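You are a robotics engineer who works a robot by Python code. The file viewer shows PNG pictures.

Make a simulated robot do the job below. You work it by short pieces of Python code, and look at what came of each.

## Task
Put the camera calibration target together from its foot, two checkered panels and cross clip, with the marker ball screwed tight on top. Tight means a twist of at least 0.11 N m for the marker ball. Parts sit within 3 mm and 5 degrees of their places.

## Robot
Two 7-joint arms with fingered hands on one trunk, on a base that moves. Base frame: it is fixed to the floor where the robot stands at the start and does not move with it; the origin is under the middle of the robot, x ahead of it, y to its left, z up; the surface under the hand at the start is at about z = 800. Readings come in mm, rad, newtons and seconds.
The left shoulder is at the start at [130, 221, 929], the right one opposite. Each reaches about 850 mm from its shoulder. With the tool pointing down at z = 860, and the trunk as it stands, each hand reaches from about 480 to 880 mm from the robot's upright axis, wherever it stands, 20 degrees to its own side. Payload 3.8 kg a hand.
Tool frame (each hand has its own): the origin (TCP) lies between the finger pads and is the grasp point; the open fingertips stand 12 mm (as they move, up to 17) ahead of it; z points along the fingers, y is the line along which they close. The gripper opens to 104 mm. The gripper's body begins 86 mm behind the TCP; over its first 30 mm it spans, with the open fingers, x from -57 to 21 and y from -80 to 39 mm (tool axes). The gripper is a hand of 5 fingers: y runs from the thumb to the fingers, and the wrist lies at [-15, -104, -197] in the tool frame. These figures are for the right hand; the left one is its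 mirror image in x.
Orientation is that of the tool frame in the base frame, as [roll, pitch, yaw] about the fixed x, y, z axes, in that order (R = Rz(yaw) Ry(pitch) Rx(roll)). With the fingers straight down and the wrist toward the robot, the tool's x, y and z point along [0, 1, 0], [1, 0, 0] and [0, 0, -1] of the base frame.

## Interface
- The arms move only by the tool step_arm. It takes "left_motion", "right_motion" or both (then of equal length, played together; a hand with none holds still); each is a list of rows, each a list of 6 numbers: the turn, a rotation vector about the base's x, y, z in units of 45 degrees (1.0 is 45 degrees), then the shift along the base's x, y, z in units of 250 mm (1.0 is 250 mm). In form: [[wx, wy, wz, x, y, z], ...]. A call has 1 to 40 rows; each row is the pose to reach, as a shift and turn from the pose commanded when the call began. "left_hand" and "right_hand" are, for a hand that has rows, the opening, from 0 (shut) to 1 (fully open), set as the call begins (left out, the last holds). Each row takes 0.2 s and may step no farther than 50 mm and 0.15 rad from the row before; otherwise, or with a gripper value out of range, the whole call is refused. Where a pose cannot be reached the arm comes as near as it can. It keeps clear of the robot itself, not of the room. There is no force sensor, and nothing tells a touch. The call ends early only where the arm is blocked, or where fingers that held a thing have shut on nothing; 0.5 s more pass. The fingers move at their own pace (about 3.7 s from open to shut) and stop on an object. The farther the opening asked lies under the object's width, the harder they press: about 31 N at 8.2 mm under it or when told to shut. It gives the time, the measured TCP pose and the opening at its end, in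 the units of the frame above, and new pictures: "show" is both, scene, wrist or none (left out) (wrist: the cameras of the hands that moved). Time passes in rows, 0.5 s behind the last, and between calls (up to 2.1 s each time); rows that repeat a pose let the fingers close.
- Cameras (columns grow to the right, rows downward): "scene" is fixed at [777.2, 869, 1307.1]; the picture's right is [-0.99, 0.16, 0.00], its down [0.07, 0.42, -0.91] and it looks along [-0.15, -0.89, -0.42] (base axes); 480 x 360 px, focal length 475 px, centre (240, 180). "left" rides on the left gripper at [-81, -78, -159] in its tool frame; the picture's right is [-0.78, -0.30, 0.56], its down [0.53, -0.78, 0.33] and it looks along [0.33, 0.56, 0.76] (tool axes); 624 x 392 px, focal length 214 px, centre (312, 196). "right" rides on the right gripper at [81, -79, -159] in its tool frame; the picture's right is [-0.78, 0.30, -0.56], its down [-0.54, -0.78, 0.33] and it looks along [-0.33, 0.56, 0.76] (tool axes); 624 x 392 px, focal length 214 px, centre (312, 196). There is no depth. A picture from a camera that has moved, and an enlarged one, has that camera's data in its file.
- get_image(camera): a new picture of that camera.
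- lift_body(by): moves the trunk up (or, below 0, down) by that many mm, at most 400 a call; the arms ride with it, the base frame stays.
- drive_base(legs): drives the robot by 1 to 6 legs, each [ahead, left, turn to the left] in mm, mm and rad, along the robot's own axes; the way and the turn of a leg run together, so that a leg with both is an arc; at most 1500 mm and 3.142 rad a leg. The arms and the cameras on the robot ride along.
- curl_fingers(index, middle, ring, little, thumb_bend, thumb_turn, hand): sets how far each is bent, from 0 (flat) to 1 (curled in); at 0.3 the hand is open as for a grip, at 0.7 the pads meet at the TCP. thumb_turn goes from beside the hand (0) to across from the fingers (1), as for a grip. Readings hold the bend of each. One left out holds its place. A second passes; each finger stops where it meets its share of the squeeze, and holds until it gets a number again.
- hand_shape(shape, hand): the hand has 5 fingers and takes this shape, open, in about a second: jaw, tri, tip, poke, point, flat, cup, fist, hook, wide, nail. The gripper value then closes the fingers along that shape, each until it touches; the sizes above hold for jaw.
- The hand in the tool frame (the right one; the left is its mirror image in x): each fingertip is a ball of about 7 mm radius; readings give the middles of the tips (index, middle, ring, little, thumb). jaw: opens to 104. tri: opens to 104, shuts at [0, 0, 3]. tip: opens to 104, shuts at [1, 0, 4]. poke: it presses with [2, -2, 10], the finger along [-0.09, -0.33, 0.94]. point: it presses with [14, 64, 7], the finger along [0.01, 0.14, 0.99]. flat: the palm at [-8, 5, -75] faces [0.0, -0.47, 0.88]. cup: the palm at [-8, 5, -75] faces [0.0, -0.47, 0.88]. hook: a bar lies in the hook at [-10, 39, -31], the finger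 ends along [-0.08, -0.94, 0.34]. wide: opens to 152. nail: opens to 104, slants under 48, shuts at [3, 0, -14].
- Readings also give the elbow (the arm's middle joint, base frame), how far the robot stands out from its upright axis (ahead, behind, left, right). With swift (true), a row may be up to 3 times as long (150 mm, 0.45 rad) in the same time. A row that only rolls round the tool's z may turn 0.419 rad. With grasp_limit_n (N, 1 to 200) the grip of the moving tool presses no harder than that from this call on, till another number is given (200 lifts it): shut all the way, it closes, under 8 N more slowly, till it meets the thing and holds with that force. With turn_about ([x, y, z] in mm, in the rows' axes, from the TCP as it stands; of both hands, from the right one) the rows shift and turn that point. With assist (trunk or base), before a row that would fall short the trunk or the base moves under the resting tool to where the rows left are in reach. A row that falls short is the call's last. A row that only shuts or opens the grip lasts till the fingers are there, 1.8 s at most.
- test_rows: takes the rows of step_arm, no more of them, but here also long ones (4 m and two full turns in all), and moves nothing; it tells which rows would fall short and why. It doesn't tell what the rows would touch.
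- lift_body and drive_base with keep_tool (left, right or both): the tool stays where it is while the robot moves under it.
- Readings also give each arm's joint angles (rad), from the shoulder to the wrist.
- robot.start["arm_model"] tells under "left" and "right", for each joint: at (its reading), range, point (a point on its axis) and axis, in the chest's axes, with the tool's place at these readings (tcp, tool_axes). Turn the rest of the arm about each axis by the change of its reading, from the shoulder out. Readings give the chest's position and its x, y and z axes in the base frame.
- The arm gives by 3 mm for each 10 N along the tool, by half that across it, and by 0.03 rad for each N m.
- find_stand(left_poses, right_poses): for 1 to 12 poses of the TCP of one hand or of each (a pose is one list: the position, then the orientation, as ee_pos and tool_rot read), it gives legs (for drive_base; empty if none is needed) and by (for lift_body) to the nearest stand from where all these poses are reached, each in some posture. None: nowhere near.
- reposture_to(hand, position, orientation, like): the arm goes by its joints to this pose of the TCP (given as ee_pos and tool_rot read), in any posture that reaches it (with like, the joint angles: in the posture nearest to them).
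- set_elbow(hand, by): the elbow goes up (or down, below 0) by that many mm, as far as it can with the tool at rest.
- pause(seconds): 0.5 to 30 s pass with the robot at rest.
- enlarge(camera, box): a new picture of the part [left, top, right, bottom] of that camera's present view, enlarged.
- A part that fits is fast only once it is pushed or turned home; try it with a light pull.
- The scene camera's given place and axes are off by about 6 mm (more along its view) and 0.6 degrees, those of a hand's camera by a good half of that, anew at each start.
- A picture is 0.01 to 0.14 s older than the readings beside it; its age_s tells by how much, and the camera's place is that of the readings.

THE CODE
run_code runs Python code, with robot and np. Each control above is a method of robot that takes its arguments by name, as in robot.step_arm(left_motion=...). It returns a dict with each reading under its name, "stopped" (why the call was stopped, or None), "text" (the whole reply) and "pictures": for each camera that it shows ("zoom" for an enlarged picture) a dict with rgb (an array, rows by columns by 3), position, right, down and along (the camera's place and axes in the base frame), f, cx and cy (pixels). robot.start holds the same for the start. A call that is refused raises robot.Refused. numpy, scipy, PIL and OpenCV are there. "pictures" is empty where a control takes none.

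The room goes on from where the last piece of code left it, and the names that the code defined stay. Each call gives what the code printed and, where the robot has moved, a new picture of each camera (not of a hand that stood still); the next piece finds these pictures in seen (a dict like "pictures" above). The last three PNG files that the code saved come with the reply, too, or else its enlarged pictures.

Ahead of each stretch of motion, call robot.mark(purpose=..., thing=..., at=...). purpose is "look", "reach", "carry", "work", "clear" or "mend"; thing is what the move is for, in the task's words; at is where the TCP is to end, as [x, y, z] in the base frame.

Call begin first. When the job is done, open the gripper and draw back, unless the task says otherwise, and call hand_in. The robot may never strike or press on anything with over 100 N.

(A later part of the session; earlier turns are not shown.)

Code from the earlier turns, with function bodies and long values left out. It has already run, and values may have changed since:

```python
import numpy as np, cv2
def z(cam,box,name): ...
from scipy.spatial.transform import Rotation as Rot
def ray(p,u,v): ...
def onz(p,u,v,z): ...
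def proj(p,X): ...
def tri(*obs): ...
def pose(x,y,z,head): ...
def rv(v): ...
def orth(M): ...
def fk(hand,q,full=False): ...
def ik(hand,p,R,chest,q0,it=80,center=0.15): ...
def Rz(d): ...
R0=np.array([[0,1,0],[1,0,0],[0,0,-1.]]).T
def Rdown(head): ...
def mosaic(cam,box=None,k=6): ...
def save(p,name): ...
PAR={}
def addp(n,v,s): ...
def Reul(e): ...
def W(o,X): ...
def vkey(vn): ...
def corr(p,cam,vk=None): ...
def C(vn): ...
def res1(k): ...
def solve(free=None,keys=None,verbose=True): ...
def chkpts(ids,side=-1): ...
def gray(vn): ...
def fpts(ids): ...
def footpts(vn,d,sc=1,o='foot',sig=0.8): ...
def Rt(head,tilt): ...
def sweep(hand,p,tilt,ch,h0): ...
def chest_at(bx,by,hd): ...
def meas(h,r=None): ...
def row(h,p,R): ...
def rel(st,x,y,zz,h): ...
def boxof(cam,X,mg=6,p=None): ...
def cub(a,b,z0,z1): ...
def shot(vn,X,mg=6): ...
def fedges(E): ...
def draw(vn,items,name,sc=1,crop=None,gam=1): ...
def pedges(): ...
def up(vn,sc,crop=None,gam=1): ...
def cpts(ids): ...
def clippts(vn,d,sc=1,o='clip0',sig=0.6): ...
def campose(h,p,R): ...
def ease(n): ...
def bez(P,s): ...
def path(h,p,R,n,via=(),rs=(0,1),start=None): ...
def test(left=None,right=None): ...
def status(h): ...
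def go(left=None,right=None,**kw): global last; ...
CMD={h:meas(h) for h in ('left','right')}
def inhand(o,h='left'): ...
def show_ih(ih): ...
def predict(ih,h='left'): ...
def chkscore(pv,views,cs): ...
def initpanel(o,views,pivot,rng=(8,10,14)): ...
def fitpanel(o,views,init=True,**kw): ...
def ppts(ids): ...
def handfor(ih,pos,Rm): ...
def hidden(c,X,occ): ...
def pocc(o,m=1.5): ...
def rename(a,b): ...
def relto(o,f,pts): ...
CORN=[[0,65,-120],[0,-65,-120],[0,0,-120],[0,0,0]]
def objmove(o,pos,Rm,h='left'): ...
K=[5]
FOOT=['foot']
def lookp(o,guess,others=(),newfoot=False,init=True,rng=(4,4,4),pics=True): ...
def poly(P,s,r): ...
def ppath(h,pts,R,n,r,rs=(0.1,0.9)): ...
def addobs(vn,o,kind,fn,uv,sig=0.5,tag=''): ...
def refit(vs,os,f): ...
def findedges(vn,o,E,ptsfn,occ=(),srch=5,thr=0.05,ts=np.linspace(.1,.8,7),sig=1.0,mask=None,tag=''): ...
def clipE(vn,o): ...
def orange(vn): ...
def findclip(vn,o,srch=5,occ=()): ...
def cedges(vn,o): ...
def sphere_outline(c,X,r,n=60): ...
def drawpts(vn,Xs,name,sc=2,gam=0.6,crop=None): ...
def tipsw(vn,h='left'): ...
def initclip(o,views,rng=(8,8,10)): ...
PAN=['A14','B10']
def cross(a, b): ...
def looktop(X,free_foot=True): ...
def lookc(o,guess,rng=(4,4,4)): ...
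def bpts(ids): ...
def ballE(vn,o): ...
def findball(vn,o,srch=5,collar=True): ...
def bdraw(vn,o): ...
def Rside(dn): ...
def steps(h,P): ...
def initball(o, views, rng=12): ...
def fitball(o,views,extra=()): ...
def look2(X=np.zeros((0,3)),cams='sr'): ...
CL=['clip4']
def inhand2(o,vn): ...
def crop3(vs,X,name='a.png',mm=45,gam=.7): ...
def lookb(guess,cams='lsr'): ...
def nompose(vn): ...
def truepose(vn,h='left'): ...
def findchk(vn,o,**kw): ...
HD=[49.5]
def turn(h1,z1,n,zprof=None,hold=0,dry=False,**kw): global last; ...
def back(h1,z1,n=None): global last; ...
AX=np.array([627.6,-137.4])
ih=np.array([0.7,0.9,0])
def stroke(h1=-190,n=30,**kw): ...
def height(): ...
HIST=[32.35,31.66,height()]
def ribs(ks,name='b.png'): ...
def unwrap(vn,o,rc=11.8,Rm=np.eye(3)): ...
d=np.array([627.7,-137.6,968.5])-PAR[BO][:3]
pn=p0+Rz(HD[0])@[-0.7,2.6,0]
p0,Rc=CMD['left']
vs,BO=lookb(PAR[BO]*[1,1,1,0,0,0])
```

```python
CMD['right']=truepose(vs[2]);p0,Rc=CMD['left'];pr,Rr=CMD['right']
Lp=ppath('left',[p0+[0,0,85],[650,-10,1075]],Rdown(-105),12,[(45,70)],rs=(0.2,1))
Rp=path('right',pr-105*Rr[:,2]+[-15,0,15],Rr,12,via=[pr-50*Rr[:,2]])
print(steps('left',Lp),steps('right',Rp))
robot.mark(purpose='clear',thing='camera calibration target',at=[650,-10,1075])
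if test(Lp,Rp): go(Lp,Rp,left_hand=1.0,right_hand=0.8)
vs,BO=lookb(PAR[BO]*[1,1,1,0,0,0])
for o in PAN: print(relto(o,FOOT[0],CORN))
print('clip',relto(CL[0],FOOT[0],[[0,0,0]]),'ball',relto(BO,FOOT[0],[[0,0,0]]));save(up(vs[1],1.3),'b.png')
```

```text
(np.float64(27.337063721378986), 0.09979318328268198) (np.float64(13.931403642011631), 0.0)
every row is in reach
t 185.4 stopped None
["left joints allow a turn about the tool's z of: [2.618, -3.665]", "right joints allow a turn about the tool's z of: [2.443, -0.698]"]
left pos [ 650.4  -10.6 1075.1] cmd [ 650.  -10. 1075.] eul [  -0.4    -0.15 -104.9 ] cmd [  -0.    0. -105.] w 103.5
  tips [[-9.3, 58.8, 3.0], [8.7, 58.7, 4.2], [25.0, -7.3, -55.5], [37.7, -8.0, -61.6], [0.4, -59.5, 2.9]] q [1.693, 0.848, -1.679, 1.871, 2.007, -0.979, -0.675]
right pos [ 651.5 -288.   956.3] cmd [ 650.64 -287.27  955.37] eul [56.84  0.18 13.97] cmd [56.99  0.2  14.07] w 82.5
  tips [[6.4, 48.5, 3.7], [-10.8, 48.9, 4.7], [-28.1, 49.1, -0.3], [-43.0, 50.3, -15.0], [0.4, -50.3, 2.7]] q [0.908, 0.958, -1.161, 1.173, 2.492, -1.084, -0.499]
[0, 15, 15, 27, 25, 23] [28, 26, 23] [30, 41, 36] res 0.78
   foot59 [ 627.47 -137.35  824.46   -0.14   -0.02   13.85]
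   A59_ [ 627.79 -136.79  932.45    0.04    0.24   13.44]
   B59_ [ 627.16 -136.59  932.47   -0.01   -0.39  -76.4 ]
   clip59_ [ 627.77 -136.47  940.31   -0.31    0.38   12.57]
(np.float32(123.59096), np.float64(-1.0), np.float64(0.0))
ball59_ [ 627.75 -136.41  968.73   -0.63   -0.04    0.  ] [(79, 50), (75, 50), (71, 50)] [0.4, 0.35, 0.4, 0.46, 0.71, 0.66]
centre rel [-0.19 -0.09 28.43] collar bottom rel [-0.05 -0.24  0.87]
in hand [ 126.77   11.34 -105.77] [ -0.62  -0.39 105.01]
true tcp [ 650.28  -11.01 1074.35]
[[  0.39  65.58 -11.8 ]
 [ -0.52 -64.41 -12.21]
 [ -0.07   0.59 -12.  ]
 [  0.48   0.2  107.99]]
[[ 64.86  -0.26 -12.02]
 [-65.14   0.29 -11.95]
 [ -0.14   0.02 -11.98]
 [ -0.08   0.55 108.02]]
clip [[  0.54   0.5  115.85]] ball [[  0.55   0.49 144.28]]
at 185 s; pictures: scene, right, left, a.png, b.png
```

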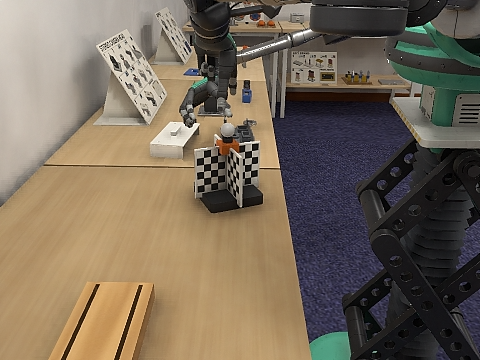

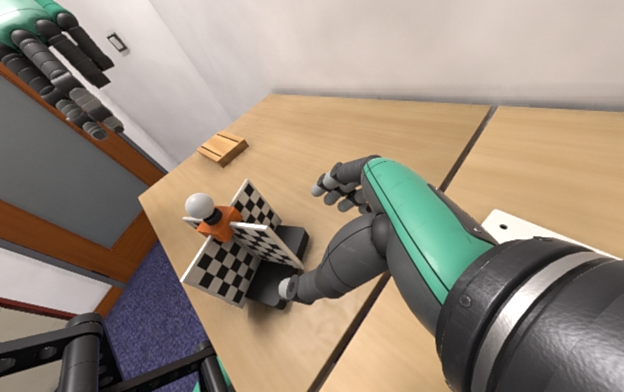

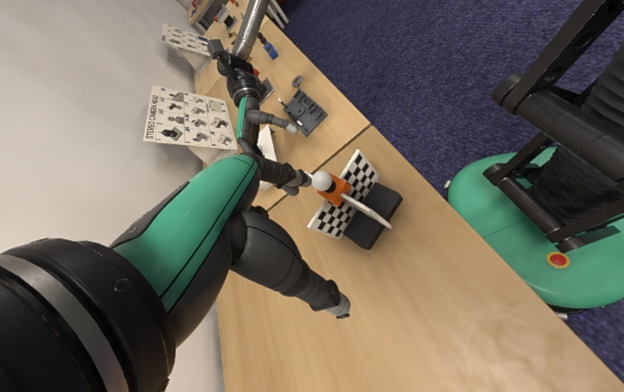

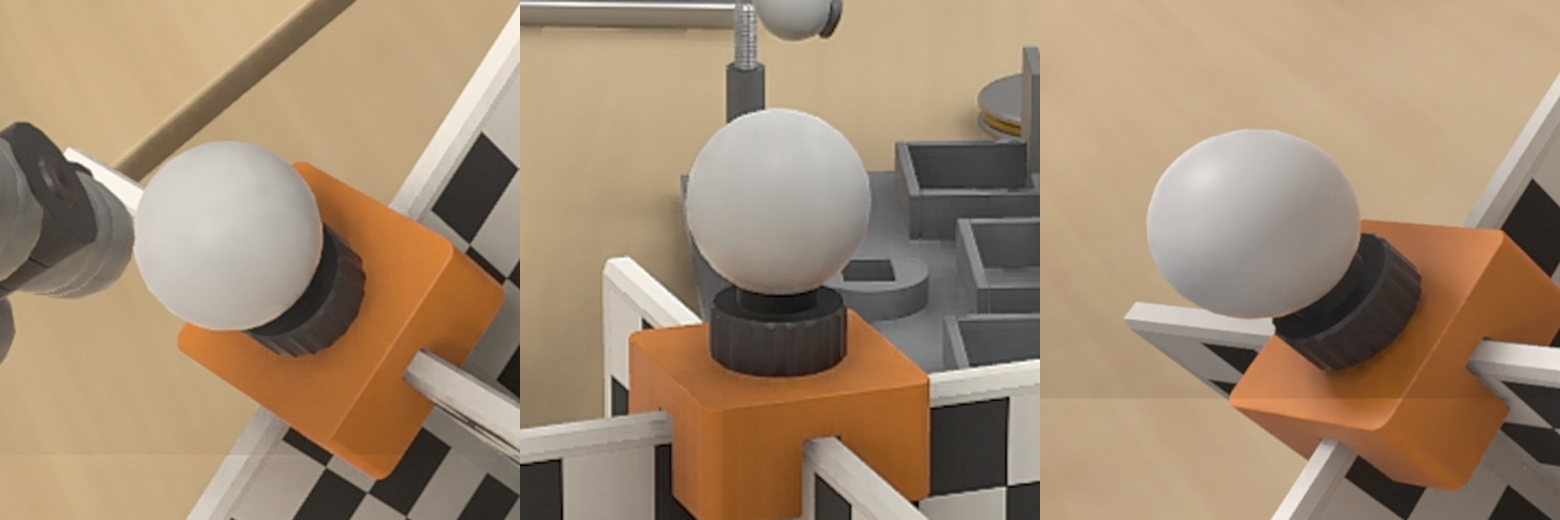

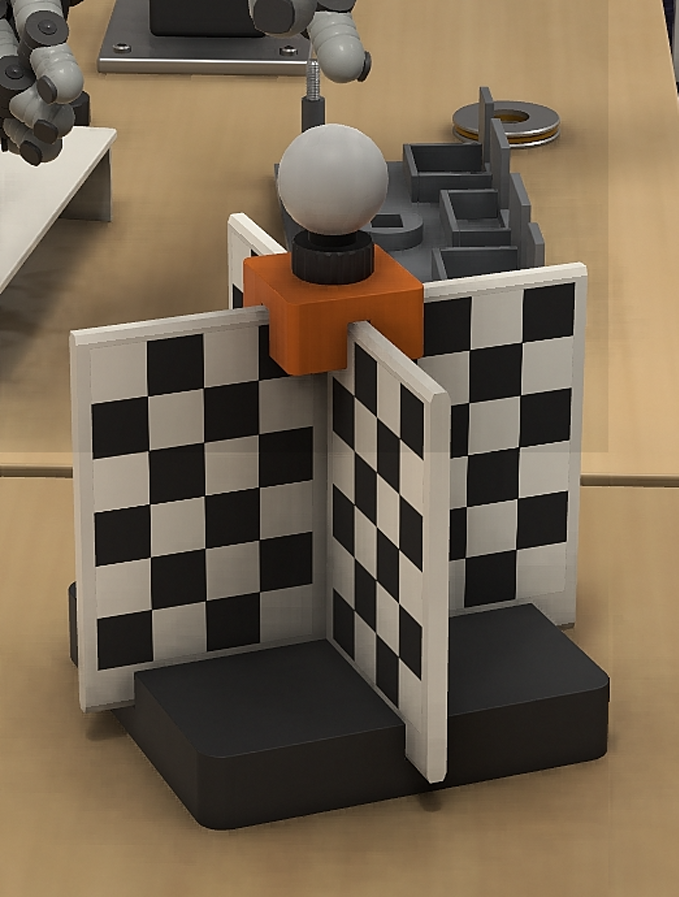

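Request:
hand_in()

```text
Handed in.
```

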